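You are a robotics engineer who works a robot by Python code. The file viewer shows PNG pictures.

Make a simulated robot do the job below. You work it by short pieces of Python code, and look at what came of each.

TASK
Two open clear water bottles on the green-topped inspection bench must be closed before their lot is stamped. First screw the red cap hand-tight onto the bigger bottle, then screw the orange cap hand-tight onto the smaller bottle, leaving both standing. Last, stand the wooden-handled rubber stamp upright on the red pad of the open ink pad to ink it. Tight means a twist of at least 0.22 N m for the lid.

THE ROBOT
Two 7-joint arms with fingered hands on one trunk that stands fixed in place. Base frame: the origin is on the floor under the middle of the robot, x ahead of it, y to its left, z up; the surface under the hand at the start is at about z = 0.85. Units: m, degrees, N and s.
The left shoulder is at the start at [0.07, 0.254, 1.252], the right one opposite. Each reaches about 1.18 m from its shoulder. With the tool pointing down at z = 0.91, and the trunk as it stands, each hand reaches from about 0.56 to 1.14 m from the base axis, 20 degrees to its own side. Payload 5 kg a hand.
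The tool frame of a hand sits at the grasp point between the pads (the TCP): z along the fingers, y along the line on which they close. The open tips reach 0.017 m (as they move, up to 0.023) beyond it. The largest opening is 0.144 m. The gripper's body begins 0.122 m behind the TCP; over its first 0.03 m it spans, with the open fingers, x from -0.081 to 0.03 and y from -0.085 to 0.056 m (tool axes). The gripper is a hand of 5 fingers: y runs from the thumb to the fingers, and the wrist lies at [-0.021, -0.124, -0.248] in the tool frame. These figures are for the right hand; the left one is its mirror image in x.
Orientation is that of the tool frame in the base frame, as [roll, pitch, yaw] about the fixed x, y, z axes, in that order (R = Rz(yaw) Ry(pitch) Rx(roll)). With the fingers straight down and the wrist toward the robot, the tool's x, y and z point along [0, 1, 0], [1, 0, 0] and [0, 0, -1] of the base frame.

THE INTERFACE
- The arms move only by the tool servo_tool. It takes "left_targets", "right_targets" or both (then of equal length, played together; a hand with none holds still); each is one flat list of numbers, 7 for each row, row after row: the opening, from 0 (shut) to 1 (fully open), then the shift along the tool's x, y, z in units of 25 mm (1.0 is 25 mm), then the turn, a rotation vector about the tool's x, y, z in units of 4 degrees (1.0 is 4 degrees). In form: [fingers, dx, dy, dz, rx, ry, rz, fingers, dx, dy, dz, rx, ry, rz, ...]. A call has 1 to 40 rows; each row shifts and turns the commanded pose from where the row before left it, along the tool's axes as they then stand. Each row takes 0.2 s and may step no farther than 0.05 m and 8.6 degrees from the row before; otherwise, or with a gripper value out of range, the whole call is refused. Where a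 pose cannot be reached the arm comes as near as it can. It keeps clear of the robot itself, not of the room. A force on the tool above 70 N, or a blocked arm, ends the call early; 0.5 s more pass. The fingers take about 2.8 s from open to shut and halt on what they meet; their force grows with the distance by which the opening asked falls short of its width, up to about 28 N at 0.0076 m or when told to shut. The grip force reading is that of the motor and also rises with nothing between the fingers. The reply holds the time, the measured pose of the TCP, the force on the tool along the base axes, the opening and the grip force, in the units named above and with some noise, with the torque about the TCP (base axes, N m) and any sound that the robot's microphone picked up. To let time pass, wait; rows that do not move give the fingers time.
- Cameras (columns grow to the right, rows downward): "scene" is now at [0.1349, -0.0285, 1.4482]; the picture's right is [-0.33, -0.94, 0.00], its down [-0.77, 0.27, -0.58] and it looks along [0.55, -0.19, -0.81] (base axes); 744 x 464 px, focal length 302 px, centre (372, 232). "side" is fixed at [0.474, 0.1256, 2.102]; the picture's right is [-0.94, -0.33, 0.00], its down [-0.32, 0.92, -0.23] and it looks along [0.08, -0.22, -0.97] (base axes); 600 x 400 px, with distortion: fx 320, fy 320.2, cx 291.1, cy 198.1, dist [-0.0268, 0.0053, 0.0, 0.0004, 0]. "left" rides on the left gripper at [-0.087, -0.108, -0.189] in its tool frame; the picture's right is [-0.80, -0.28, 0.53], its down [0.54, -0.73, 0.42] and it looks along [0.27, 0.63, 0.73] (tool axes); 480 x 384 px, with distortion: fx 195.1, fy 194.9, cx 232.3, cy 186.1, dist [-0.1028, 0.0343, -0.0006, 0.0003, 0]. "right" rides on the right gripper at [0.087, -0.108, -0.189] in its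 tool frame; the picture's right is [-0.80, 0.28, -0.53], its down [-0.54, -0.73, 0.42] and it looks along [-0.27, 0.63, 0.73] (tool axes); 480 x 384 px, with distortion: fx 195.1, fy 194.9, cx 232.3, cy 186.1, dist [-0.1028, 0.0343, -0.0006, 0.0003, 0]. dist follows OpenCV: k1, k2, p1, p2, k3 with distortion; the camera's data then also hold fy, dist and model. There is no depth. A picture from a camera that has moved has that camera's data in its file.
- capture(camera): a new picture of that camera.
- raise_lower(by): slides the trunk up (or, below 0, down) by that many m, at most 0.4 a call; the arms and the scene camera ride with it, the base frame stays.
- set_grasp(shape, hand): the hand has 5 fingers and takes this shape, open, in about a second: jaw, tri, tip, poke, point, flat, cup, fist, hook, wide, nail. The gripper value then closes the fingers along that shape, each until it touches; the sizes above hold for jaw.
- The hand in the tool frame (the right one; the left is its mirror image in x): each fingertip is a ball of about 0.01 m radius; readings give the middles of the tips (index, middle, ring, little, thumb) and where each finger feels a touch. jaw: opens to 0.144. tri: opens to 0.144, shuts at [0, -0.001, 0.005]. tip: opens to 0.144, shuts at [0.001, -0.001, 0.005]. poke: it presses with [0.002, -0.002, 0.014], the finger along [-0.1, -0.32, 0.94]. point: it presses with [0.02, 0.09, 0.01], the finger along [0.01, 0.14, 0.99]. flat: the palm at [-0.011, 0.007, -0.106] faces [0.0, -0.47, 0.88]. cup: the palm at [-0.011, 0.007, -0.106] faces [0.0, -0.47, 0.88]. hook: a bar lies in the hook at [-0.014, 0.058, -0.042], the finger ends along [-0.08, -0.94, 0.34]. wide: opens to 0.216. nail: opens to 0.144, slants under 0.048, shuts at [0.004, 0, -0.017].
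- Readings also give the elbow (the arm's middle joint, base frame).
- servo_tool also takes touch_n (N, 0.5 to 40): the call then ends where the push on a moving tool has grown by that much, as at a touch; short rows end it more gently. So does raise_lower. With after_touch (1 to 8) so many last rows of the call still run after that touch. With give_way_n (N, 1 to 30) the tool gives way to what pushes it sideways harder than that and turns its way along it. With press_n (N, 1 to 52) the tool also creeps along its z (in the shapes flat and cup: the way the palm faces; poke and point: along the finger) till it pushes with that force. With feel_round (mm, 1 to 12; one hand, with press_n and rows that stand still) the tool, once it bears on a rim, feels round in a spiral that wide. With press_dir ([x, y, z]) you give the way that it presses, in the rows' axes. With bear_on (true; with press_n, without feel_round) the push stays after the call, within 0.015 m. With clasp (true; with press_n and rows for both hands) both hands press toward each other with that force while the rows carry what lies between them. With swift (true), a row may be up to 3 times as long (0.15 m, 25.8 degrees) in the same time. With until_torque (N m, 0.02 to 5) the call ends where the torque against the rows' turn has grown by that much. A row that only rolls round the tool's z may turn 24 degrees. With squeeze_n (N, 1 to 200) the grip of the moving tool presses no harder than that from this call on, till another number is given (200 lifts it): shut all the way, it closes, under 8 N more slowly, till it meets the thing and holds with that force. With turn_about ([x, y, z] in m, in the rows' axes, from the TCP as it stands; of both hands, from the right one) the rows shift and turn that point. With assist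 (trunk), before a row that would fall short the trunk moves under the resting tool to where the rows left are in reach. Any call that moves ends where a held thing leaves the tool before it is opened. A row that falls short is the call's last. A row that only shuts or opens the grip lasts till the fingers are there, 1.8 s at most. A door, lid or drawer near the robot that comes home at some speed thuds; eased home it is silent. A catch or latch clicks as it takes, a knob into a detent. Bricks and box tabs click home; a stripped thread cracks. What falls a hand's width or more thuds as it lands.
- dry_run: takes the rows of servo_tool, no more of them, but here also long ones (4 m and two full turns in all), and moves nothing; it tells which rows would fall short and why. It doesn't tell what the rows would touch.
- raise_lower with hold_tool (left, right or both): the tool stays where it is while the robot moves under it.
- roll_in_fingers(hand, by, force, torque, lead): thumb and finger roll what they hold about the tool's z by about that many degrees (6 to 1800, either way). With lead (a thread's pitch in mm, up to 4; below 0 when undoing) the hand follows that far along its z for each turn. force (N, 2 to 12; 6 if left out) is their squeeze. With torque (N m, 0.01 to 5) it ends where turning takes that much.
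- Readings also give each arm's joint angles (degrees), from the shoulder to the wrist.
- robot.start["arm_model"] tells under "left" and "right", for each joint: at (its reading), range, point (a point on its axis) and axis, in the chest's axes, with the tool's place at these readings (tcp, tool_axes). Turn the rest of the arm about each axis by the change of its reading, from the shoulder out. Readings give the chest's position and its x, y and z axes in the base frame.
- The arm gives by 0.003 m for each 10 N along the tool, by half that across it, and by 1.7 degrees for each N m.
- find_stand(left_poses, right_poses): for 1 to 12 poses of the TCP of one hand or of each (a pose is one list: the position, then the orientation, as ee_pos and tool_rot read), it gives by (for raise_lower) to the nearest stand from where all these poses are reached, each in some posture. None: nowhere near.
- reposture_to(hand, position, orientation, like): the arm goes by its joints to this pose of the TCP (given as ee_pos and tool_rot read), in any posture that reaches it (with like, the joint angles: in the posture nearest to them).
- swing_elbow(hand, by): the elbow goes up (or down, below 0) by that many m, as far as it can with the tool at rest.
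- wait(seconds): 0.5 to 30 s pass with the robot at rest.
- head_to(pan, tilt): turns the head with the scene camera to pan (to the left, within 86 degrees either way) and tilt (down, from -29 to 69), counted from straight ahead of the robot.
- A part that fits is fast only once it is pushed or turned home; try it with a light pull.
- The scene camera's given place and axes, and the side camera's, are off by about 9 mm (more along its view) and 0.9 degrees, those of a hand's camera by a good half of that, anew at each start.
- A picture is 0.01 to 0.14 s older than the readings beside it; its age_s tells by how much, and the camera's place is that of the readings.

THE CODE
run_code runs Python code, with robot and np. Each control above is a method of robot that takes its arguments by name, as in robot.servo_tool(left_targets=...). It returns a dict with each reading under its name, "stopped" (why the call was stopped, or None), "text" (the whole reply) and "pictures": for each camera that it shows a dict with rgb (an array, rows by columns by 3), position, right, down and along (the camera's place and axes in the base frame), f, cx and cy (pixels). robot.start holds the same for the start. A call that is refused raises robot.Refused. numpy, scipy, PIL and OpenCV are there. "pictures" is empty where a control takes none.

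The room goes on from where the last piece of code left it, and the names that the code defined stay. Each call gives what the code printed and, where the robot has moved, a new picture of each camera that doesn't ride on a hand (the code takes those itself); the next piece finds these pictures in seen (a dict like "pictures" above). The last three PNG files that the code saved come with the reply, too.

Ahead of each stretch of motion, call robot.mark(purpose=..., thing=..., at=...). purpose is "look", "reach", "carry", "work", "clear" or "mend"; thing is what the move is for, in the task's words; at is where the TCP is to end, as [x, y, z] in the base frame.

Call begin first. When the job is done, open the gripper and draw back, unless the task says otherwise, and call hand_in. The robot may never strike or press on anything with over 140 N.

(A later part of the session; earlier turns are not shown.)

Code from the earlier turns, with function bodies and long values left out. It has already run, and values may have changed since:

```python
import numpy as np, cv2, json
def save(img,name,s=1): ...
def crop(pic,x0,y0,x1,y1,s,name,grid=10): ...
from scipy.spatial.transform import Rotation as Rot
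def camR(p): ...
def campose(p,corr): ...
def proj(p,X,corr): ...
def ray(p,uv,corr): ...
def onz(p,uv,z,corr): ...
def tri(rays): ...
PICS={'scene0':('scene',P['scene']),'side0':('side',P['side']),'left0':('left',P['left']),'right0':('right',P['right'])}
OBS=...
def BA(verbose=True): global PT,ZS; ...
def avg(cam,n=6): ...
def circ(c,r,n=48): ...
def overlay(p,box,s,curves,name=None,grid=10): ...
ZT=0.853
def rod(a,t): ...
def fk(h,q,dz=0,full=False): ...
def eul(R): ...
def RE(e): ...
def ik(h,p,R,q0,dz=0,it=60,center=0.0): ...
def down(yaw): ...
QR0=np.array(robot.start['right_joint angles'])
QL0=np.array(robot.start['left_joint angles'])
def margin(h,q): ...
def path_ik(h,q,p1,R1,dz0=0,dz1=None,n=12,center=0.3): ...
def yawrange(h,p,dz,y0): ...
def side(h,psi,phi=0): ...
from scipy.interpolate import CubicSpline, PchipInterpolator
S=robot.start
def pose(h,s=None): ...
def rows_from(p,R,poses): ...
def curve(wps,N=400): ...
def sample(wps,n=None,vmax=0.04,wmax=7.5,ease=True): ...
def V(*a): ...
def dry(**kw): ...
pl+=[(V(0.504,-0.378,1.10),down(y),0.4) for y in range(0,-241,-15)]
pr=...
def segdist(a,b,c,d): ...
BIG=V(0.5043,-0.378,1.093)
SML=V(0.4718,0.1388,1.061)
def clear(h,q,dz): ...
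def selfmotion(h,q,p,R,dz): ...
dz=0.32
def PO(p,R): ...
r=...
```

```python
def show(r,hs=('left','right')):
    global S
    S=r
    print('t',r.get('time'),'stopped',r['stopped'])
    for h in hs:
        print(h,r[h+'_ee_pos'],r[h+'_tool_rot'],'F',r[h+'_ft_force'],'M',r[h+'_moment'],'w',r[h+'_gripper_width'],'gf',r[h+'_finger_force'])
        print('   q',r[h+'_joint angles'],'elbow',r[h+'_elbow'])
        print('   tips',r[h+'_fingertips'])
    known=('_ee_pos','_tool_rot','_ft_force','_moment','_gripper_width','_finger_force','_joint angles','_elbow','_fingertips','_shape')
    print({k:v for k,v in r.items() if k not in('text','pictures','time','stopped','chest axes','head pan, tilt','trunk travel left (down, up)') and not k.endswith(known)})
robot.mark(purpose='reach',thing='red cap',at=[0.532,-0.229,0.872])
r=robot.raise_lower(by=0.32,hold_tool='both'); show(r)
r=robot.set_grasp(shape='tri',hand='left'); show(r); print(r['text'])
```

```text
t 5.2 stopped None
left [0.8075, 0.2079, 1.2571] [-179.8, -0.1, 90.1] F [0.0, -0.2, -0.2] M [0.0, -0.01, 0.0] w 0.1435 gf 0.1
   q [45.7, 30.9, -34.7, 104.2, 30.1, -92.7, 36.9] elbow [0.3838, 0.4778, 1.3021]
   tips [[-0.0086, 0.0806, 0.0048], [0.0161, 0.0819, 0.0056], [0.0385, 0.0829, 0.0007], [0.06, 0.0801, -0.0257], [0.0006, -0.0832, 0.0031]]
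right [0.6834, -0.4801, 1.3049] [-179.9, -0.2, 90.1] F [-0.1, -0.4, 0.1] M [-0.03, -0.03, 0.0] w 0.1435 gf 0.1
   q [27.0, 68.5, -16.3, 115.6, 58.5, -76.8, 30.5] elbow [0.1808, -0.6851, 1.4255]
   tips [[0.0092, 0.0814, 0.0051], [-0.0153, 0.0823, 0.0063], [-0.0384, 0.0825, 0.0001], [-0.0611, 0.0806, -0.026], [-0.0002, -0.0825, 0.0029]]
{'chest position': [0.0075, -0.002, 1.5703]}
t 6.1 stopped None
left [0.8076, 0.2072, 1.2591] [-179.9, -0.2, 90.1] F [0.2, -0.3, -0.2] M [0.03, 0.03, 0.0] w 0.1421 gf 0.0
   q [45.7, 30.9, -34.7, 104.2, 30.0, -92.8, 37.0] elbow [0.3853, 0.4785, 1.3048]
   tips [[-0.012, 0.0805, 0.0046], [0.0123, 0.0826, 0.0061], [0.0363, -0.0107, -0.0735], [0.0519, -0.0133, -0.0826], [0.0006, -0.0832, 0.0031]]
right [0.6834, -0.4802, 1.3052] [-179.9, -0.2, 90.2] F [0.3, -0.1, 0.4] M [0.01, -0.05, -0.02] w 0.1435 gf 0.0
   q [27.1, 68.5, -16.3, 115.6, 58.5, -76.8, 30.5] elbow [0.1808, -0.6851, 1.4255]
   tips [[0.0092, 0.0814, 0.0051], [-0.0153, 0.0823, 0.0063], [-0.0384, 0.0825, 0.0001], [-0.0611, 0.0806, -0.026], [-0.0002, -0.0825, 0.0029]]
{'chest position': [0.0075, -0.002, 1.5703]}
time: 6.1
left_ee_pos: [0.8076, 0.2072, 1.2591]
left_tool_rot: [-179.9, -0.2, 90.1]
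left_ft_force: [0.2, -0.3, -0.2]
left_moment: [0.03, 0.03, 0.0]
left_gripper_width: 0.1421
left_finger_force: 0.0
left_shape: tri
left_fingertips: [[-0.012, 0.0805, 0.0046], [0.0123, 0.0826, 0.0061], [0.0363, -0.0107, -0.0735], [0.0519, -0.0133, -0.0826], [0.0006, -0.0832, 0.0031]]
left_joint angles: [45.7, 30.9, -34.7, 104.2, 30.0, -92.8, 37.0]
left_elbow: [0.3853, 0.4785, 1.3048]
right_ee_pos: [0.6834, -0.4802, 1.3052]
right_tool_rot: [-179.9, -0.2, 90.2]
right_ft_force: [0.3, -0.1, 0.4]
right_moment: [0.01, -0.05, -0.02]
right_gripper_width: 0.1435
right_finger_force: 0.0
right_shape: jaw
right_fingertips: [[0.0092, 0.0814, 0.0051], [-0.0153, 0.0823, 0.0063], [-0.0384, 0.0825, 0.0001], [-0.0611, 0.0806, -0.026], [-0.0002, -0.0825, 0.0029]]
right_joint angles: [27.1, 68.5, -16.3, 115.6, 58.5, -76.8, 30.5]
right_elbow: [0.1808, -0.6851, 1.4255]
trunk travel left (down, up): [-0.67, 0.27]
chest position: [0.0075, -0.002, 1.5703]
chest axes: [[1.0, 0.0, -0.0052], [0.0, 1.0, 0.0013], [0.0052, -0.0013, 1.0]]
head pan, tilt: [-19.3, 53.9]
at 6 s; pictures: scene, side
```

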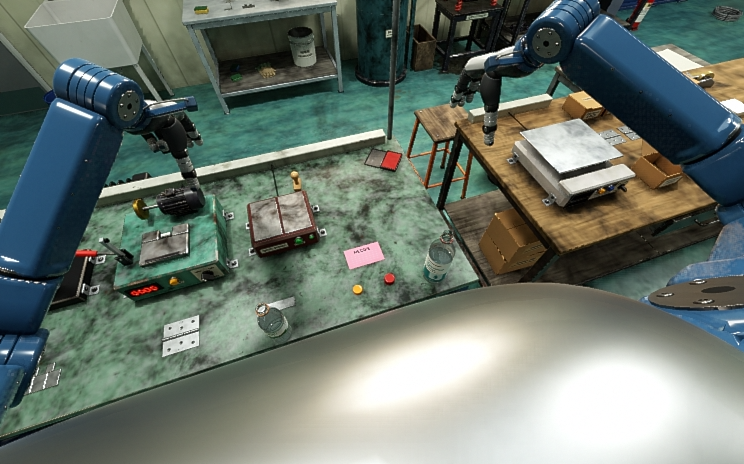

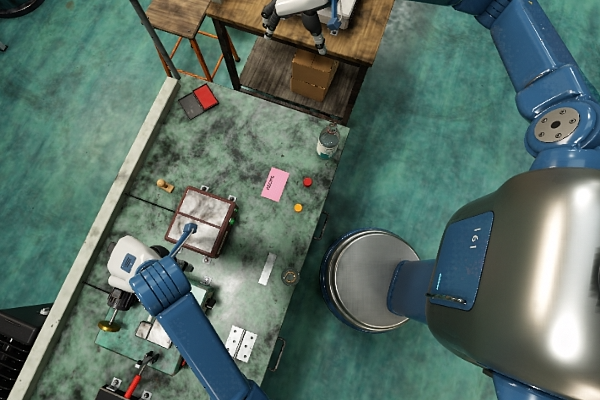

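```python
DZ=0.318
A1=avg('scene',4)
crop(A1,230,135,480,345,5,'a.png')
def handpts(h,g):
    w=0.011+0.072*g; m=1 if h=='right' else -1
    P_=[(0.009,w,0.008,0.012),(-0.016,w,0.008,0.012),(-0.039,w,0.002,0.012),(-0.061,w,-0.02,0.012),(0,-w,0.006,0.012),
        (0.009,(w+0.07)/2+0.01,-0.05,0.02),(-0.05,(w+0.07)/2+0.01,-0.05,0.025),(0,-(w+0.07)/2-0.005,-0.06,0.022),
        (-0.02,0.015,-0.12,0.055),(-0.02,-0.04,-0.14,0.055),(-0.021,-0.085,-0.2,0.055),(-0.021,-0.124,-0.248,0.07),(0.087,-0.108,-0.189,0.04)]
    P_=np.array(P_); P_[:,0]*=m; return P_
def check(h,poses,q=None):
    out={'big':9,'small':9,'table':9}
    for p,R,g in poses:
        H=handpts(h,g); W=p+H[:,:3]@R.T
        for n,B,rb in(('big',BIG,0.038),('small',SML,0.033)):
            for w,r_ in zip(W,H[:,3]):
                dr=np.hypot(*(w[:2]-B[:2]))
                d=min(np.hypot(max(dr-rb,0),max(w[2]-(B[2]-0.05),0)),np.hypot(max(dr-0.018,0),max(w[2]-B[2],0)))-r_
                out[n]=min(out[n],d)
        out['table']=min(out['table'],(W[:,2]-H[:,3]).min()-ZT)
    print(h,len(poses),{k:round(float(v),3) for k,v in out.items()})
    if q is not None:
        q=np.array(q); we=0; cl=V(9,9)
        for p,R,g in poses:
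            q,e=ik(h,p,R,q,DZ,it=20,center=0.1); we=max(we,e); cl=np.minimum(cl,clear(h,q,DZ))
        print('   ik worst %.3f'%we,q.round(),'elbow',fk(h,q,DZ,True)[2][3].round(2),'arm clear',cl.round(2))
PSI=70; RS=side('right',PSI)
gR=V(BIG[0],BIG[1],0.97)
pl,Rl=pose('left'); pr,Rr=pose('right')
def slerp(R0,R1,s): return Rot.from_rotvec(Rot.from_matrix(R1@R0.T).as_rotvec()*s).as_matrix()@R0
wl=[(pl,Rl,1),(V(0.59,-0.16,1.10),down(-12),0.55),(V(0.532,-0.229,0.945),down(-15),0.42)]
wr=[(pr,Rr,1),(V(0.56,-0.55,1.10),slerp(Rr,RS,0.55),1),(gR-RS[:,2]*0.15+V(0,0,0.012),slerp(Rr,RS,0.96),1),(gR-RS[:,2]*0.09,RS,1)]
n=max(len(sample(wl)),len(sample(wr))); L=sample(wl,n); Rr_=sample(wr,n)
check('left',L,S['left_joint angles']); check('right',Rr_,S['right_joint angles'])
r=dry(left=L,right=Rr_+[]) 
r=dry(right=Rr_+[(gR,RS,1)])
```

```text
left 19 {'big': 0.08, 'small': 0.224, 'table': 0.072}
   ik worst 0.000 [ 42.   4. -90.  93.   6. -80.  77.] elbow [0.39 0.26 1.22] arm clear [0.24 0.17]
right 19 {'big': 0.067, 'small': 0.527, 'table': 0.026}
   ik worst 0.000 [-12.  11.  41.  73. 111. -79. -19.] elbow [-0.   -0.36  1.12] arm clear [0.36 0.68]
right hand would fall short: row 9, 10, 11, 12, 13, 14, 15, 16, 17, 18 (row 9: joint 3, 5 at its end (1 is at the shoulder); short by 0.025 m and 5.0 degrees; another posture of the arm reaches the last pose; with assist the robot looks for a place from which the rows are in reach)
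left fingertips at the last pose, as now bent (base frame): [[0.605, -0.261, 0.942], [0.613, -0.237, 0.941], [0.529, -0.19, 1.021], [0.531, -0.174, 1.029], [0.45, -0.206, 0.944]]
right fingertips at the last pose, as now bent (base frame): [[0.549, -0.485, 0.98], [0.551, -0.484, 0.955], [0.549, -0.49, 0.932], [0.538, -0.514, 0.91], [0.395, -0.43, 0.971]]
every row is in reach
right fingertips at the last pose, as now bent (base frame): [[0.58, -0.4, 0.98], [0.582, -0.4, 0.955], [0.581, -0.406, 0.932], [0.569, -0.429, 0.91], [0.426, -0.346, 0.971]]
at 6 s; pictures: scene, side, a.png
```

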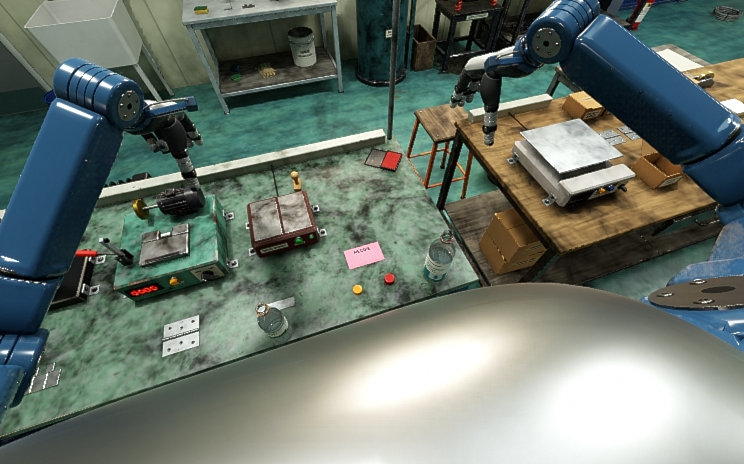

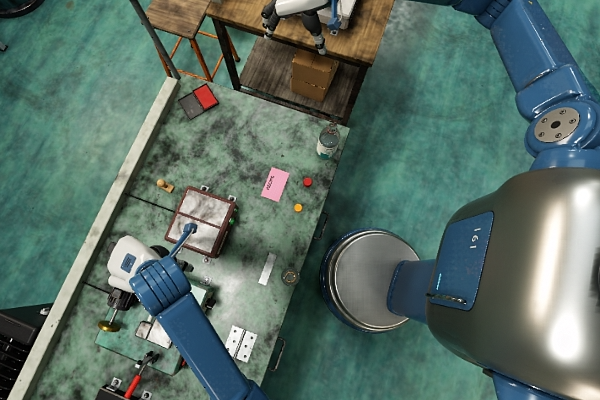

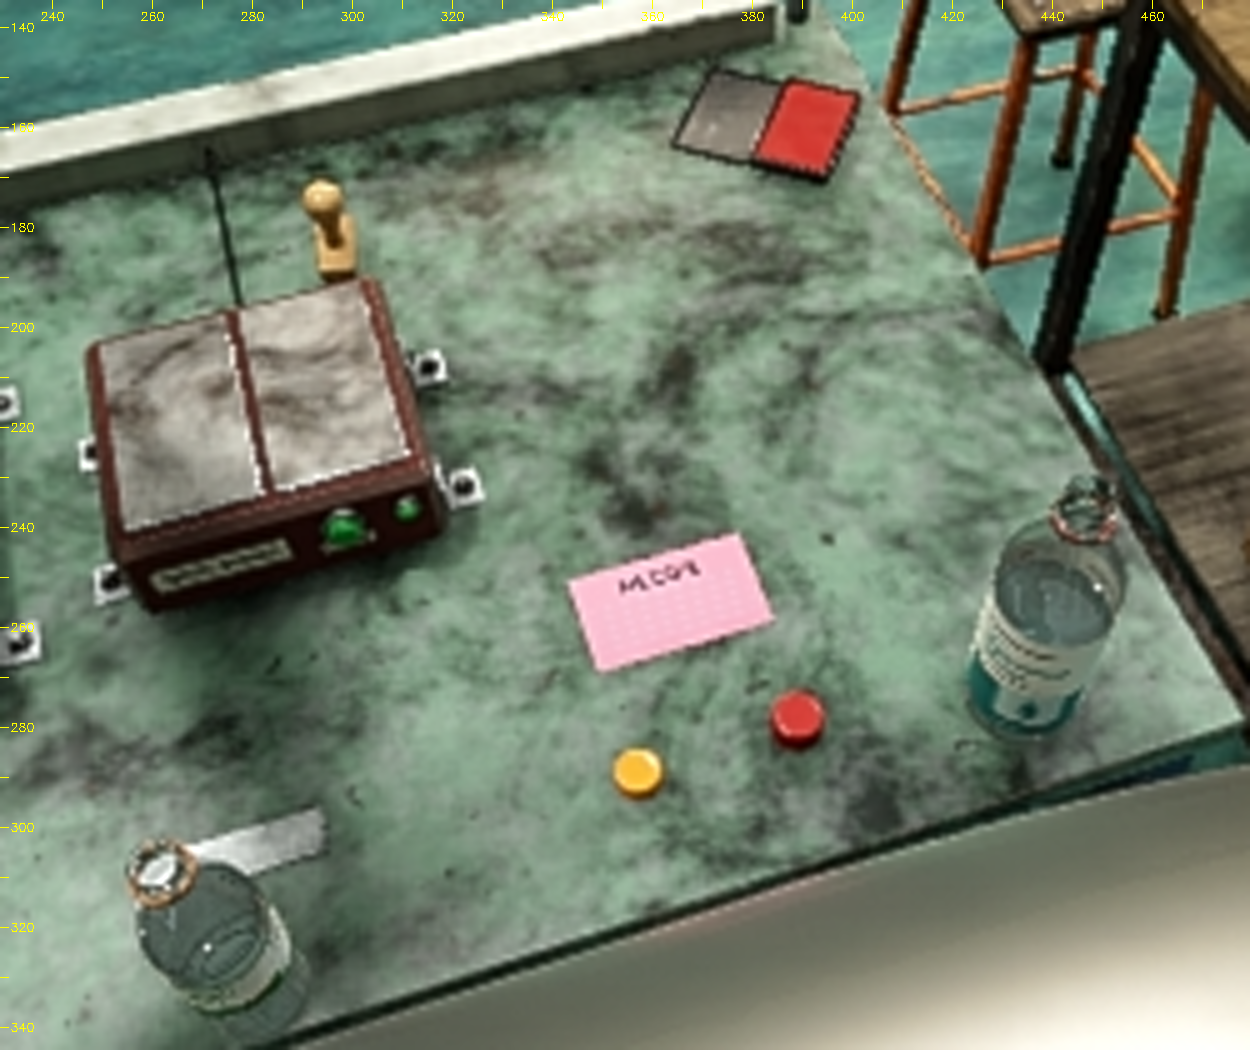

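```python
def cv_(box,s,**k): return {n:(box[0]+x/s-0.5,box[1]+y/s-0.5) for n,(x,y) in k.items()}
PICS['scene1']=('scene',A1)
OBS['scene1']=cv_((230,135),5,cTL=(568,581),cTR=(738,532),cBR=(775,620),cBL=(600,673),spot=(828,538),red=(798,714),org=(637,771),rring=(1085,516),oring=(162,876),ball=(323,199),bRR=(429,368),bFR=(464,487),bFL=(111,581),ruFR=(322,808),ruNR=(327,851),pFL=(791,81),pFR=(856,96),pNR=(825,174),pNL=(757,157),hFR=(412,454),hFL=(125,531))
BA()
def tdry(**kw):
    a={h+'_targets':rows_from(*pose(h),v) for h,v in kw.items()}
    r=robot.dry_run(**a); return [l for l in r['text'].split('\n') if 'fingertips' not in l]
for PSI in (70,85):
  RS=side('right',PSI)
  for mid,s1 in [(V(0.60,-0.54,1.08),0.3),(V(0.62,-0.56,1.10),0.5),(V(0.58,-0.52,1.12),0.55),(V(0.55,-0.56,1.05),0.35)]:
    wr=[(pr,Rr,1),(mid,slerp(Rr,RS,s1),1),(gR-RS[:,2]*0.15+V(0.01,0,0.012),slerp(Rr,RS,0.92),1),(gR-RS[:,2]*0.09,RS,1)]
    n=max(len(sample(wl)),len(sample(wr))); L=sample(wl,n); Rr_=sample(wr,n)
    print(PSI,mid,s1); check('right',Rr_,S['right_joint angles'])
    print(tdry(left=L,right=Rr_),tdry(right=Rr_))
```

```text
scene0 rms 0.32 {'pNL': [0.2, -0.9]}
side0 rms 0.24 {}
right0 rms 0.25 {}
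left0 rms 0.24 {}
scene1 rms 0.24 {}
scene [ 3.9  2.2 -7.8] [-0.83 -0.42 -0.27]
side [-0.9  0.1  4.7] [-0.51 -0.08 -0.31]
left [-1.  -3.1  1.8] [ 0.08 -0.5   0.02]
right [-1.9  0.9 -1.8] [-0.16 -0.06  0.08]
{'table': np.float64(0.8517048183470766), 'pad': np.float64(0.8643541220239414), 'hp': np.float64(0.9382822654357592)}
bFL [0.7952 0.1946 0.8548] [3.5 2.7 4. ]
bFR [ 0.792  -0.0615  0.8565] [3.4 2.5 3.8]
bRR [ 0.9121 -0.0621  0.8564] [3.8 2.6 3.8]
ball [ 1.0591 -0.0184  0.9144] [4.1 2.7 3.5]
cBL [ 0.6142 -0.1131  0.8517] [3.1 2.3 3.5]
cBR [ 0.6133 -0.2406  0.8518] [3.  2.3 3.5]
cTL [ 0.6911 -0.1138  0.8517] [3.1 2.3 3.5]
cTR [ 0.6901 -0.2408  0.8518] [3.2 2.4 3.5]
corner [ 0.4413 -0.5126  0.8515] [3.1 2.8 3.5]
hFL [0.7703 0.1609 0.9383] [3.  2.4 3.1]
hFR [ 0.7685 -0.0293  0.9384] [3.  2.3 3.1]
hRL [0.9387 0.1606 0.9382] [3.6 2.7 3.1]
hRR [ 0.9384 -0.0297  0.9382] [3.5 2.5 3.1]
lFL [ 1.1755 -0.3861  0.8571] [5.1 3.5 4. ]
lNL [ 1.0922 -0.3203  0.8531] [4.6 3.1 3.8]
org [ 0.5317 -0.1156  0.8625] [3.4 2.4 5.1]
oring [0.4717 0.1407 1.0505] [2.8 2.3 3.8]
pFL [ 1.1254 -0.443   0.8645] [4.7 3.3 3.5]
pFR [ 1.0873 -0.4928  0.8644] [4.6 3.3 3.5]
pNL [ 1.0458 -0.3808  0.8642] [4.2 3.  3.5]
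pNR [ 1.0064 -0.431   0.8643] [4.3 3.  3.5]
red [ 0.5322 -0.2267  0.8711] [2.8 2.3 3.7]
rring [ 0.5044 -0.3764  1.0691] [2.6 2.2 3.3]
ruFL [0.5781 0.2042 0.8454] [3.3 2.8 9.4]
ruFR [0.5783 0.0847 0.852 ] [2.9 2.3 3.6]
ruNR [0.5472 0.0854 0.8533] [3.4 2.4 5. ]
spot [ 0.6658 -0.3011  0.8517] [3.1 2.4 3.5]
70 [ 0.6  -0.54  1.08] 0.3
right 19 {'big': 0.067, 'small': 0.527, 'table': 0.026}
   ik worst 0.000 [-13.  12.  39.  73. 113. -77. -20.] elbow [-0.01 -0.37  1.12] arm clear [0.34 0.69]
['every row is in reach'] ['every row is in reach']
70 [ 0.62 -0.56  1.1 ] 0.5
right 19 {'big': 0.067, 'small': 0.527, 'table': 0.026}
   ik worst 0.000 [-13.  11.  40.  73. 112. -78. -19.] elbow [-0.   -0.37  1.12] arm clear [0.36 0.68]
['every row is in reach'] ['every row is in reach']
70 [ 0.58 -0.52  1.12] 0.55
right 19 {'big': 0.067, 'small': 0.527, 'table': 0.026}
   ik worst 0.000 [-13.  11.  40.  73. 112. -78. -19.] elbow [-0.   -0.37  1.12] arm clear [0.36 0.68]
['right hand would fall short: row 9, 10, 11, 12, 13, 14, 15, 16, 17, 18, 19 (row 9: joint 3, 5 at its end (1 is at the shoulder); short by 0.017 m and 4.0 degrees; another posture of the arm reaches the last pose; with assist the robot looks for a place from which the rows are in reach)'] ['every row is in reach']
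70 [ 0.55 -0.56  1.05] 0.35
right 19 {'big': 0.067, 'small': 0.527, 'table': 0.026}
   ik worst 0.000 [-14.  12.  38.  73. 114. -77. -20.] elbow [-0.01 -0.37  1.12] arm clear [0.36 0.69]
['right hand would fall short: row 9, 10, 11, 12, 13, 14, 15, 16, 17, 18, 19 (row 9: joint 5 at its end (1 is at the shoulder); short by 0.022 m and 5.0 degrees; another posture of the arm reaches the last pose; with assist the robot looks for a place from which the rows are in reach)'] ['every row is in reach']
85 [ 0.6  -0.54  1.08] 0.3
right 19 {'big': 0.067, 'small': 0.551, 'table': 0.026}
   ik worst 0.000 [ -6.  23.  29.  59. 116. -87. -23.] elbow [ 0.06 -0.45  1.14] arm clear [0.35 0.7 ]
['every row is in reach'] ['every row is in reach']
85 [ 0.62 -0.56  1.1 ] 0.5
right 19 {'big': 0.067, 'small': 0.551, 'table': 0.026}
   ik worst 0.000 [ -5.  22.  30.  59. 115. -88. -22.] elbow [ 0.06 -0.45  1.14] arm clear [0.35 0.7 ]
['every row is in reach'] ['every row is in reach']
85 [ 0.58 -0.52  1.12] 0.55
right 19 {'big': 0.067, 'small': 0.551, 'table': 0.026}
   ik worst 0.000 [ -5.  22.  30.  59. 115. -88. -22.] elbow [ 0.06 -0.45  1.14] arm clear [0.35 0.7 ]
['every row is in reach'] ['every row is in reach']
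85 [ 0.55 -0.56  1.05] 0.35
right 19 {'big': 0.067, 'small': 0.551, 'table': 0.026}
   ik worst 0.000 [ -6.  23.  28.  59. 117. -87. -23.] elbow [ 0.06 -0.45  1.15] arm clear [0.35 0.7 ]
['every row is in reach'] ['every row is in reach']
at 6 s; pictures: scene, side
```

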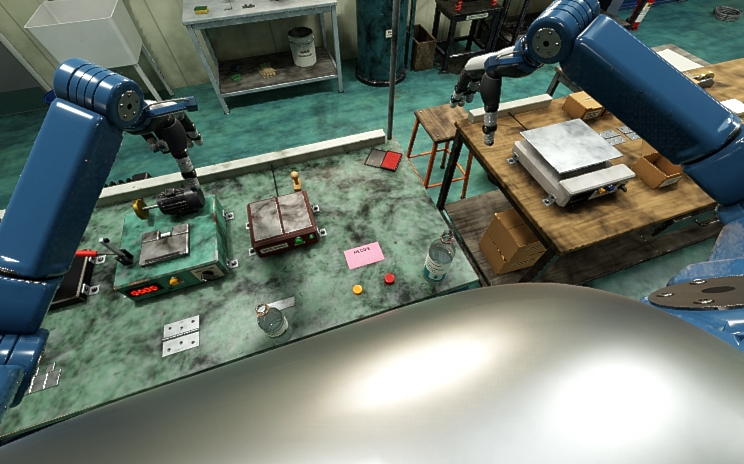

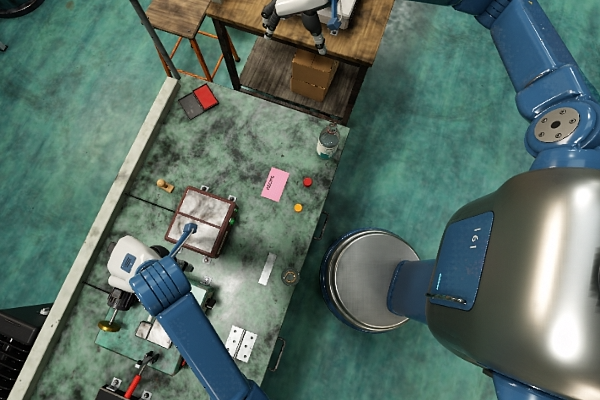

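```python
ZT=0.852; BIG=V(0.5044,-0.3764,1.092); SML=V(0.4717,0.1407,1.061)
def go(kw_opts=None,quiet=False,**kw):
    a={h+'_targets':rows_from(*pose(h),v) for h,v in kw.items()}
    r=robot.servo_tool(**a,**(kw_opts or {}))
    if quiet:
        global S; S=r
    else: show(r,tuple(kw))
    return r
PSI=85; RS=side('right',PSI); gR=V(BIG[0],BIG[1],0.97)
wl=[(pl,Rl,1),(V(0.59,-0.16,1.10),down(-12),0.55),(V(0.532,-0.2267,0.935),down(-15),0.42)]
wr=[(pr,Rr,1),(V(0.61,-0.55,1.10),slerp(Rr,RS,0.45),1),(gR-RS[:,2]*0.15+V(0.01,0,0.012),slerp(Rr,RS,0.92),1),(gR-RS[:,2]*0.085,RS,1)]
n=max(len(sample(wl)),len(sample(wr))); L=sample(wl,n); Rr_=sample(wr,n)
t=tdry(left=L,right=Rr_); print(t)
if t==['every row is in reach']:
    robot.mark(purpose='reach',thing='red cap (left hand) and bigger bottle (right hand)',at=[0.532,-0.227,0.872])
    r=go(left=L,right=Rr_)
    L1=avg('left',4); R1=avg('right',4)
    save(L1['rgb'],'left.png',2); save(R1['rgb'],'right.png',2)
```

```text
['every row is in reach']
t 11.2 stopped None
left [0.5299, -0.2251, 0.9391] [-179.9, 0.2, 75.1] F [-0.1, 0.3, -0.1] M [0.0, -0.04, 0.03] w 0.0619 gf 0.1
   q [26.9, 3.2, -73.5, 94.2, -5.4, -79.7, 61.5] elbow [0.2886, 0.247, 1.1561]
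   tips [[-0.0117, 0.0404, 0.006], [0.0121, 0.0411, 0.0045], [0.0353, -0.0098, -0.0792], [0.0501, -0.0109, -0.0878], [-0.0004, -0.0421, 0.0038]]
right [0.4943, -0.46, 0.9733] [177.7, -89.6, 87.0] F [0.0, 0.1, 0.1] M [0.01, -0.01, -0.04] w 0.1437 gf 0.0
   q [-11.8, 32.0, 11.9, 62.9, 135.4, -76.0, -28.7] elbow [0.0249, -0.51, 1.1772]
   tips [[0.0092, 0.0814, 0.0051], [-0.0153, 0.0823, 0.0063], [-0.0384, 0.0825, 0.0001], [-0.0611, 0.0797, -0.0261], [-0.0002, -0.0825, 0.0029]]
{"left joints allow a turn about the tool's z of": [190.0, -30.0], "right joints allow a turn about the tool's z of": [160.0, -40.0], 'chest position': [0.0045, -0.005, 1.5706]}
at 11 s; pictures: scene, side, left.png, right.png
```

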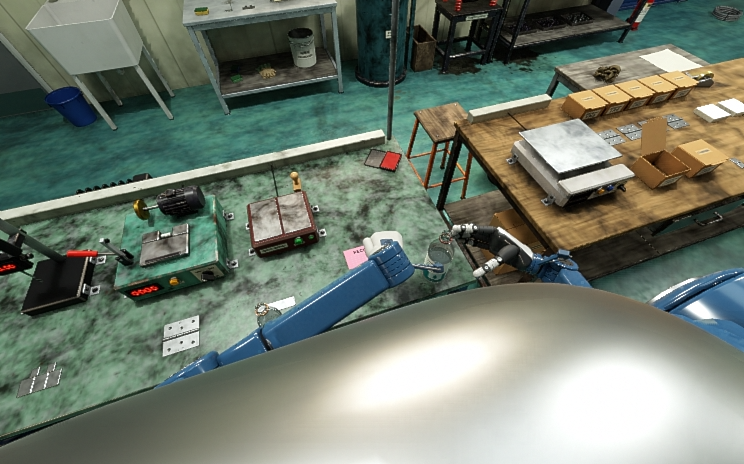

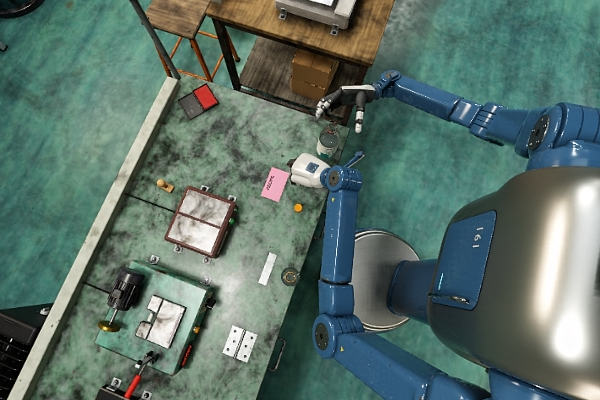

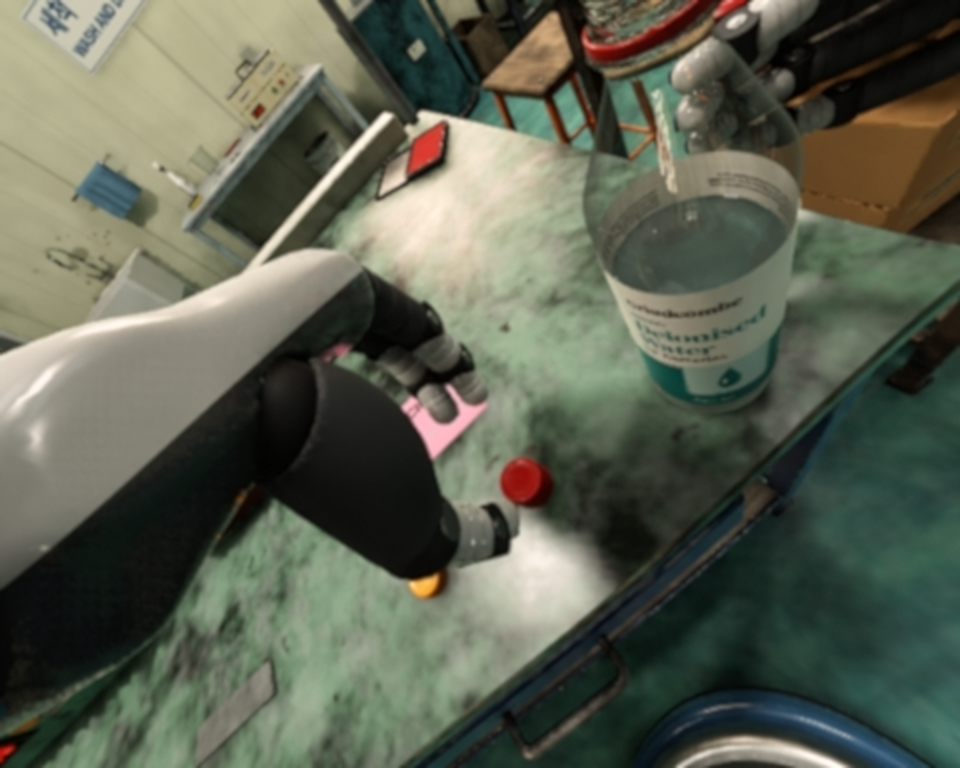

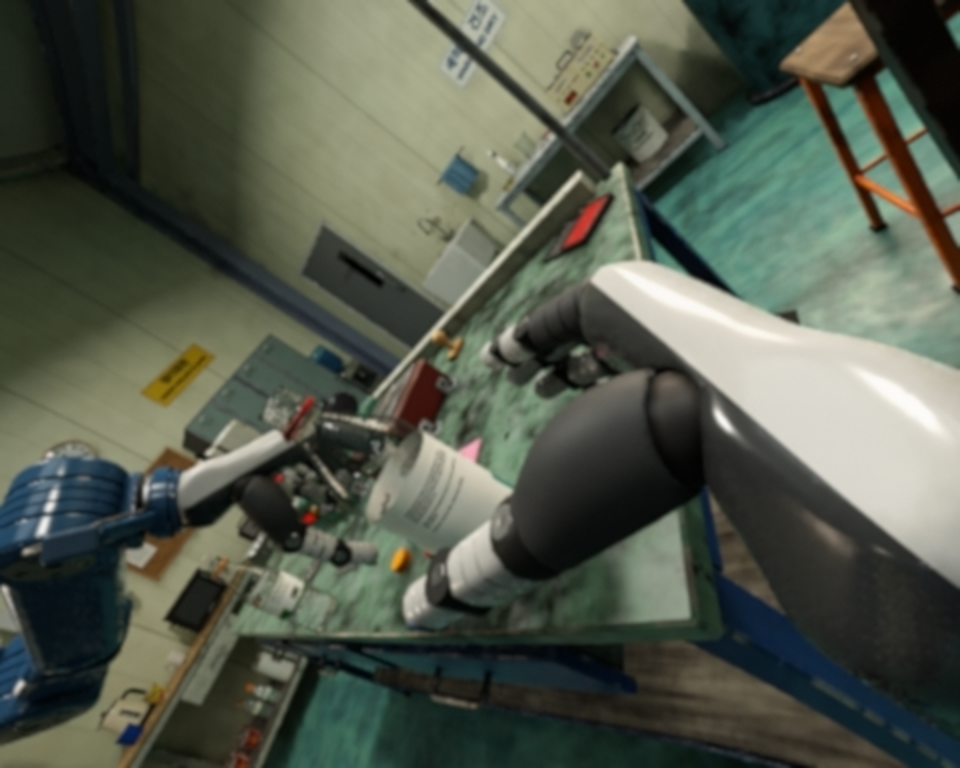

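```python
r=robot.capture(camera='left'); print(r['text'])
print(L1['position'],R1['position'])
rc=PT['red']
cur=[circ([*rc[:2],ZT],0.0165),circ([*rc[:2],ZT+0.02],0.0165)]+[circ([*BIG[:2],z],r) for z,r in [(ZT,0.036),(0.99,0.038),(1.069,0.018),(1.092,0.0145)]]+[PT[n][None] for n in ('spot','cBR','org','pFL','pFR','pNL','pNR','corner','ball','ruFR','ruNR')]
overlay(L1,(190,0,420,310),4,cur,'a.png')
overlay(R1,(110,85,370,330),4.5,cur,'b.png')
```

```text
taken
[ 0.405  -0.2816  1.1268] [ 0.3702 -0.6373  1.0617]
at 11 s; pictures: a.png, b.png
```

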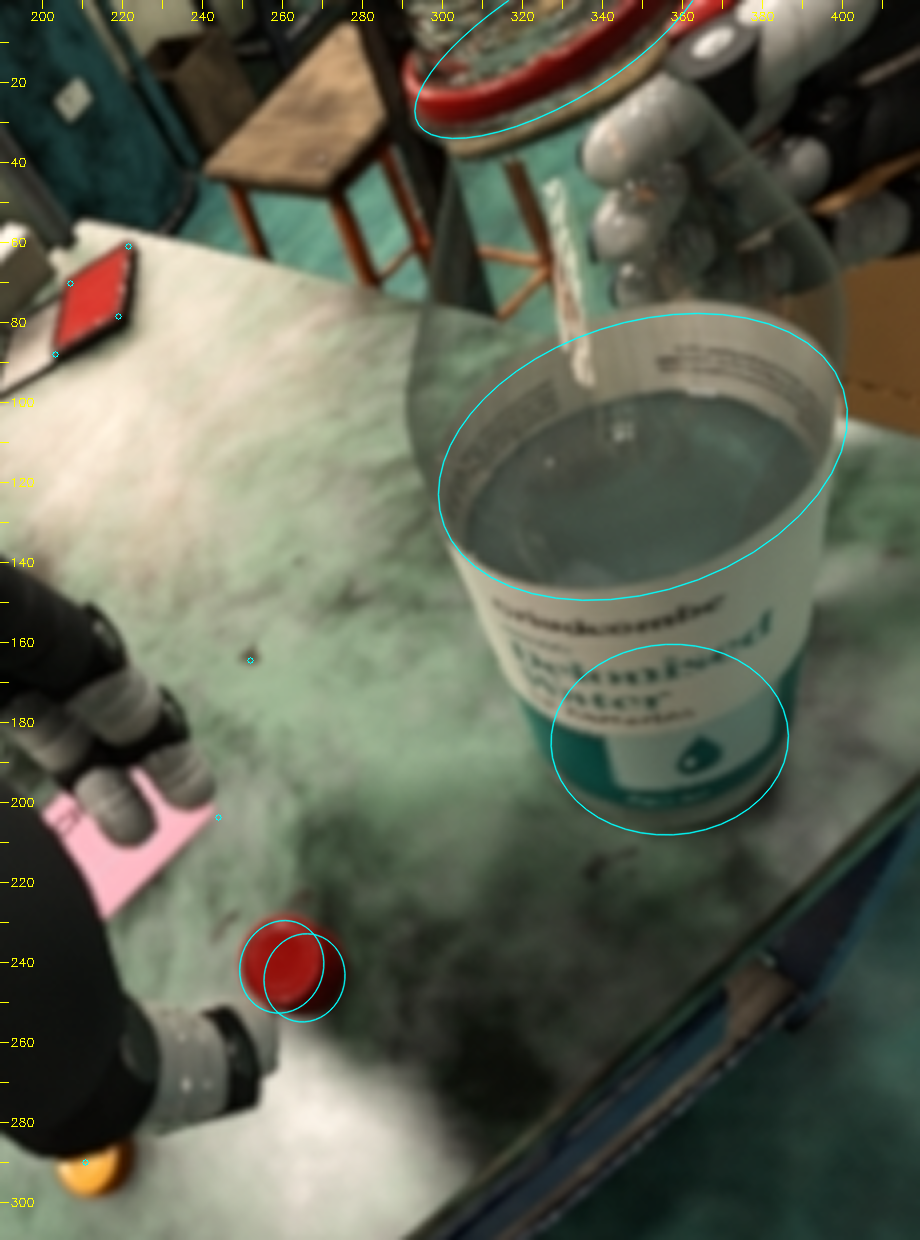

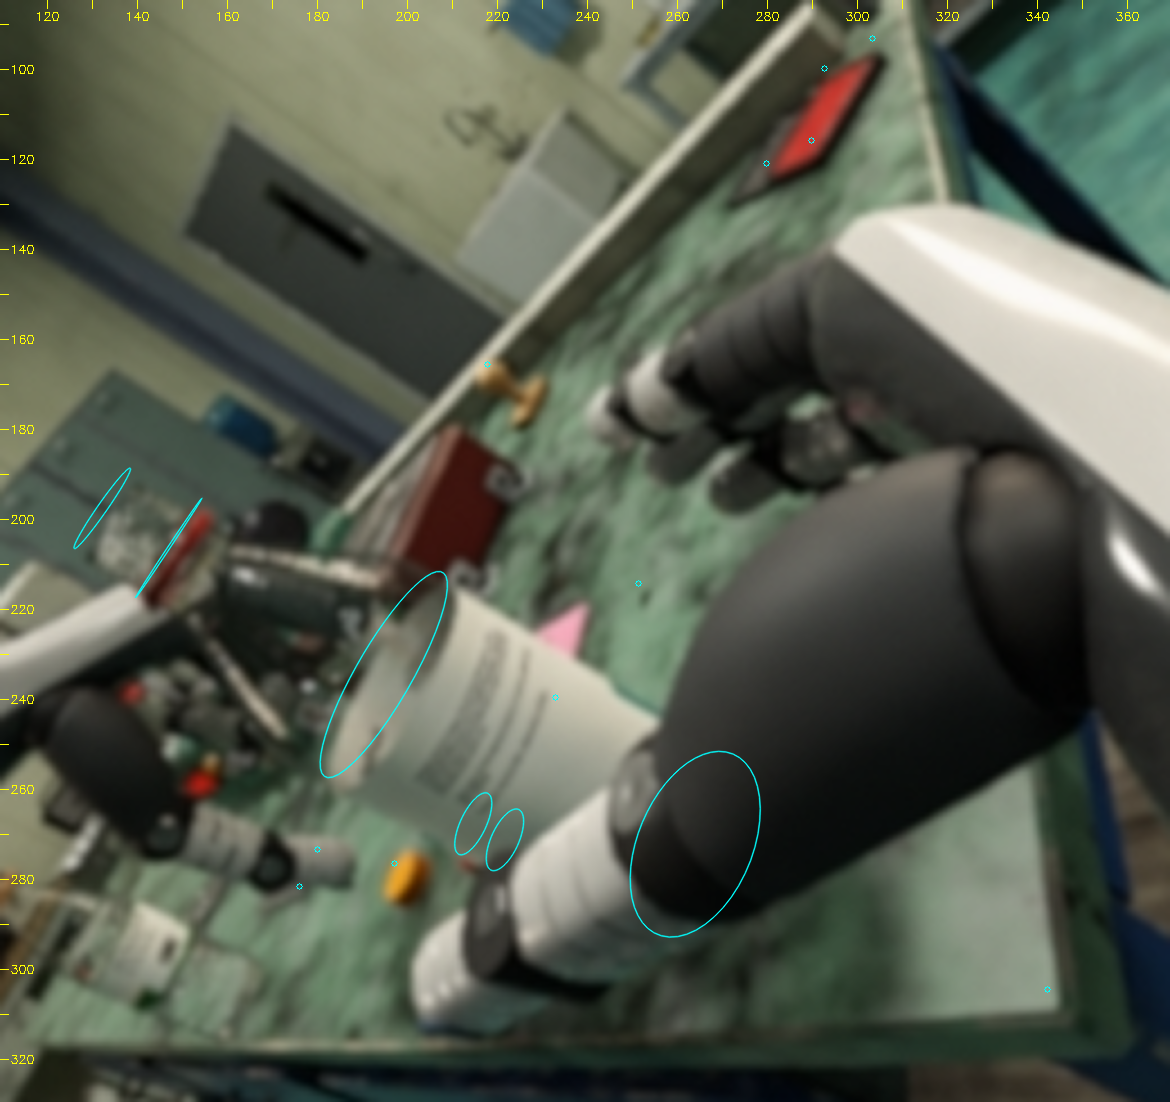

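```python
PICS['left1']=('left',L1); PICS['right1']=('right',R1)
OBS['left1']=cv_((190,0),4,spot=(249,656),cBR=(217,808),red=(281,962),pFL=(67,284),pFR=(129,246),pNR=(119,313),pNL=(56,349))
OBS['right1']=cv_((110,85),4.5,ball=(490,377),pFR=(877,58),pNR=(818,156),pNL=(772,176),spot=(643,597),cTR=(588,602),org=(402,876),corner=(1059,1010),rring=(179,558))
BA()
def tipcurves(h,s=None,rad=0.01,p=None):
    pp,R=pose(h,s); out=[]
    for t in (s or S)[h+'_fingertips']:
        c=pp+R@np.array(t); v=c-p['position']; v/=np.linalg.norm(v); a=np.cross(v,[0.3,0.2,1]); a/=np.linalg.norm(a); b=np.cross(v,a)
        th=np.linspace(0,2*np.pi,33)[:,None]; out.append((c+rad*(np.cos(th)*a+np.sin(th)*b),(255,0,255)))
    return out
rc=PT['red']; BIG[:2]=PT['rring'][:2]; ZT=ZS['table']; zr=PT['rring'][2]
cur=[circ([*rc[:2],ZT],0.0165),circ([*rc[:2],ZT+0.02],0.0165)]+[circ([*BIG[:2],z],r) for z,r in [(ZT,0.036),(0.99,0.038),(zr,0.018),(zr+0.021,0.0145)]]+[PT[n][None] for n in ('spot','cBR','org','pFL','pFR','pNL','pNR','corner','ball')]
overlay(L1,(190,0,420,310),4,cur+tipcurves('left',p=L1),'a.png')
overlay(R1,(110,85,370,330),4.5,cur+tipcurves('left',p=R1)+tipcurves('right',p=R1),'b.png')
```

```text
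scene0 rms 0.36 {'corner': [1.0, -0.5], 'pNL': [0.3, -0.9]}
side0 rms 0.24 {}
right0 rms 0.26 {}
left0 rms 0.24 {}
scene1 rms 0.24 {}
left1 rms 0.35 {}
right1 rms 0.20 {}
scene [ 5.   2.7 -7. ] [-0.92 -0.69 -0.65]
side [-1.3  0.6  6.2] [-0.63 -0.07 -0.77]
left [-1.4  0.2  2.6] [-0.27 -0.7  -0.2 ]
right [-4.  -2.4  0. ] [-0.01 -0.37 -0.34]
{'table': np.float64(0.8506041393223673), 'pad': np.float64(0.8624840444490226), 'hp': np.float64(0.9371506103982414)}
bFL [0.7915 0.1989 0.8535] [2.7 1.4 2.8]
bFR [ 0.79   -0.0569  0.8556] [2.6 1.3 2.2]
bRR [ 0.9099 -0.0565  0.8553] [3.  1.4 2.4]
ball [ 1.0557 -0.0117  0.9136] [2.9 1.3 1.8]
cBL [ 0.613  -0.1099  0.8506] [2.4 1.4 1.1]
cBR [ 0.6136 -0.2375  0.8508] [2.2 1.2 1.1]
cTL [ 0.6898 -0.1099  0.8506] [2.3 1.2 1.1]
cTR [ 0.6898 -0.2368  0.8508] [2.4 1.3 1.1]
corner [ 0.4432 -0.5111  0.8502] [2.1 1.3 1. ]
hFL [0.767  0.1648 0.9372] [2.4 1.2 1.4]
hFR [ 0.7665 -0.025   0.9373] [2.3 1.1 1.3]
hRL [0.935  0.1658 0.9371] [2.7 1.4 1.4]
hRR [ 0.936  -0.0241  0.9371] [2.6 1.2 1.4]
lFL [ 1.1751 -0.3776  0.8555] [3.7 2.  2.7]
lNL [ 1.0916 -0.3127  0.8516] [3.3 1.7 2.4]
org [ 0.5315 -0.1133  0.8591] [2.3 1.4 1.7]
oring [0.469  0.1424 1.0495] [2.4 1.4 2.6]
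pFL [ 1.1257 -0.4344  0.8628] [3.2 1.6 1.3]
pFR [ 1.0877 -0.4845  0.8625] [3.3 1.5 1.3]
pNL [ 1.0465 -0.3742  0.8623] [2.9 1.4 1.3]
pNR [ 1.0073 -0.4244  0.8624] [3.  1.4 1.3]
red [ 0.5318 -0.2237  0.8696] [2.1 1.1 1.7]
rring [ 0.5059 -0.374   1.0682] [2.  1.2 1.2]
ruFL [0.5745 0.2067 0.8439] [2.7 1.9 9.2]
ruFR [0.5757 0.0873 0.851 ] [2.4 1.2 2.4]
ruNR [0.5444 0.0879 0.8525] [2.9 1.4 3.9]
spot [ 0.666  -0.297   0.8506] [2.3 1.2 1.1]
at 11 s; pictures: a.png, b.png
```

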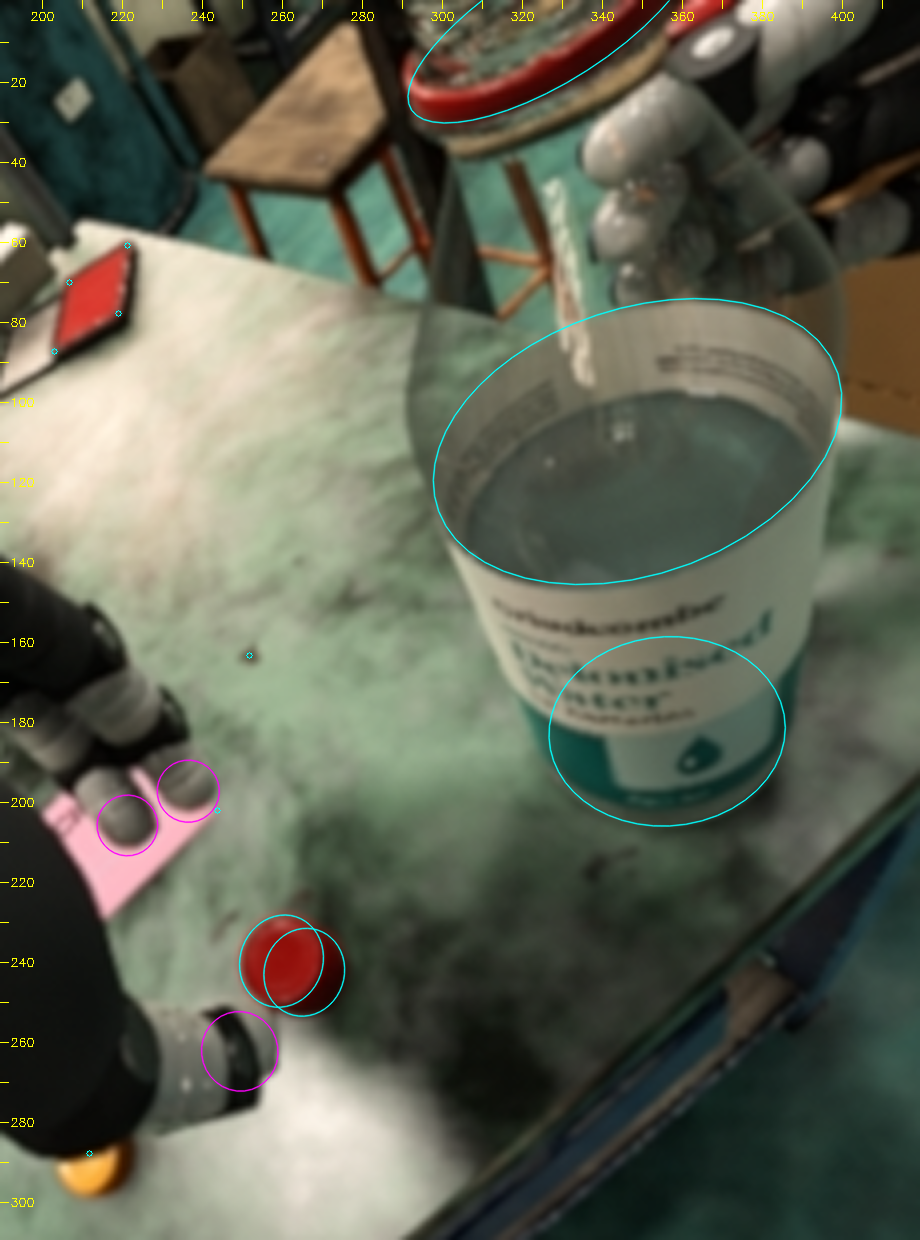

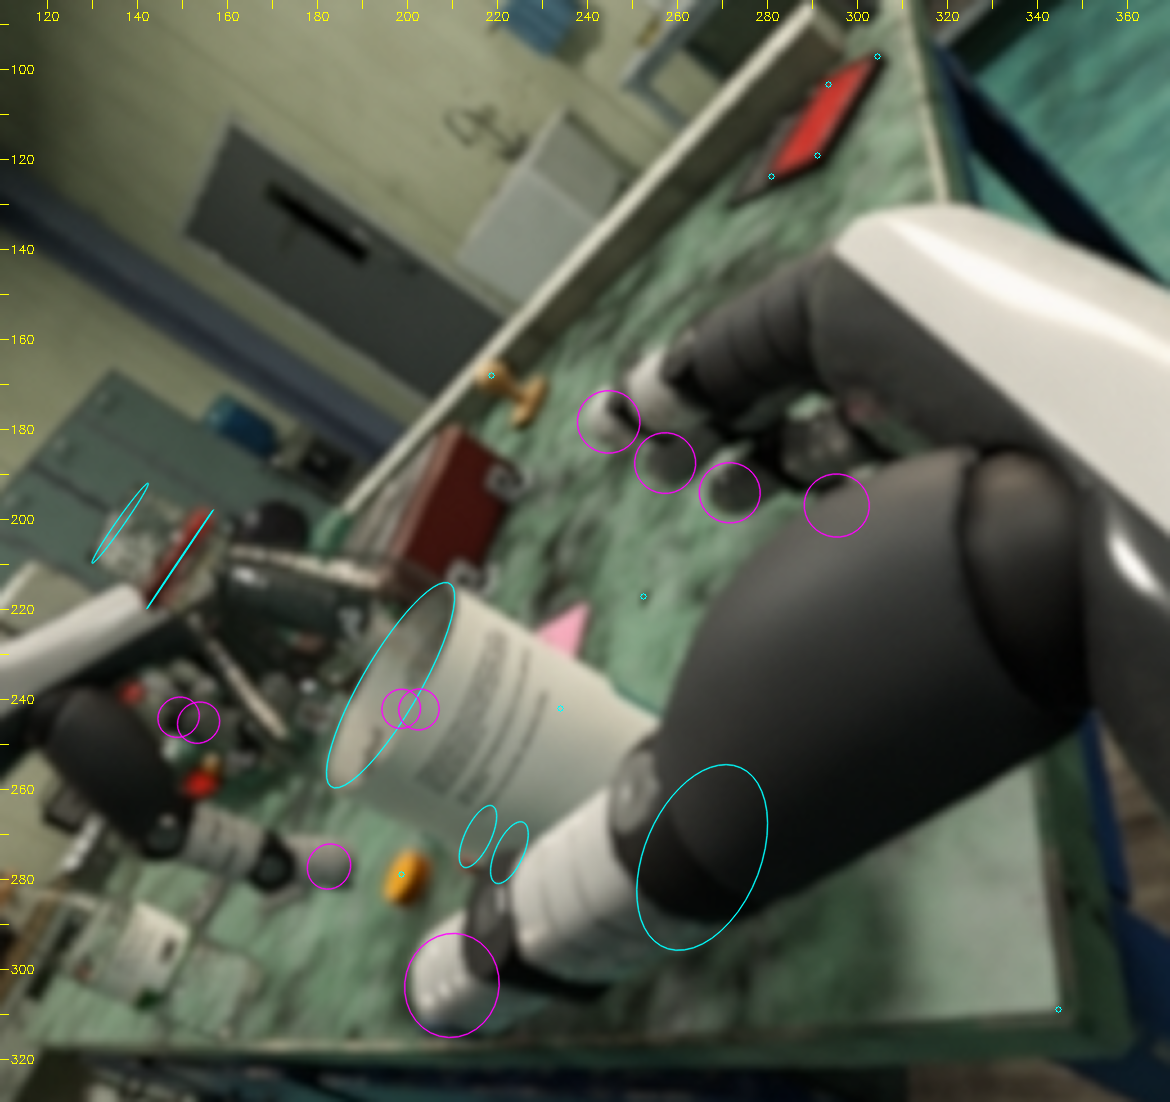

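```python
def opening(w): return (w+0.0005)/0.1435
pl,Rl=pose('left'); pr,Rr=pose('right')
gR=V(BIG[0],BIG[1],0.97)
wl=[(pl,Rl,0.42),(V(rc[0],rc[1],0.90),down(-15),0.38),(V(rc[0],rc[1],0.8715),down(-15),0.34)]
wr=[(pr,Rr,1),(gR-RS[:,2]*0.045,RS,0.95),(gR,RS,0.72)]
L=sample(wl,7); Rr_=sample(wr,7)
r=go(left=L,right=Rr_)
L2=avg('left',4); R2=avg('right',4)
overlay(L2,(170,0,420,310),4,cur[:6]+tipcurves('left',p=L2)+tipcurves('right',p=L2),'a.png')
overlay(R2,(110,85,370,330),4.5,cur[:6]+tipcurves('right',p=R2),'b.png')
```

```text
t 13.1 stopped None
left [0.5342, -0.2244, 0.8681] [179.9, 0.1, 75.1] F [0.2, 0.5, 0.7] M [0.0, -0.01, -0.02] w 0.0499 gf 0.1
   q [25.1, 2.6, -75.1, 85.5, -8.1, -71.3, 64.2] elbow [0.2759, 0.2417, 1.1503]
   tips [[-0.0119, 0.035, 0.0052], [0.0122, 0.0352, 0.0057], [0.0353, -0.0098, -0.0792], [0.0524, -0.0122, -0.0881], [-0.0007, -0.036, 0.0041]]
right [0.5059, -0.3752, 0.9711] [19.3, -89.8, -114.4] F [-0.1, 0.1, 0.4] M [-0.01, -0.02, 0.0] w 0.1051 gf 4.9
   q [-13.9, 27.3, 9.3, 71.6, 132.9, -68.6, -27.6] elbow [0.0031, -0.4758, 1.1654]
   tips [[0.0079, 0.0609, 0.0055], [-0.0149, 0.0642, 0.0052], [-0.0394, 0.0643, -0.0002], [-0.0613, 0.0655, -0.0195], [-0.0003, -0.0609, 0.006]]
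{"left joints allow a turn about the tool's z of": [160.0, -20.0], "right joints allow a turn about the tool's z of": [170.0, -60.0], 'chest position': [0.0056, -0.0036, 1.5725]}
at 13 s; pictures: scene, side, a.png, b.png
```

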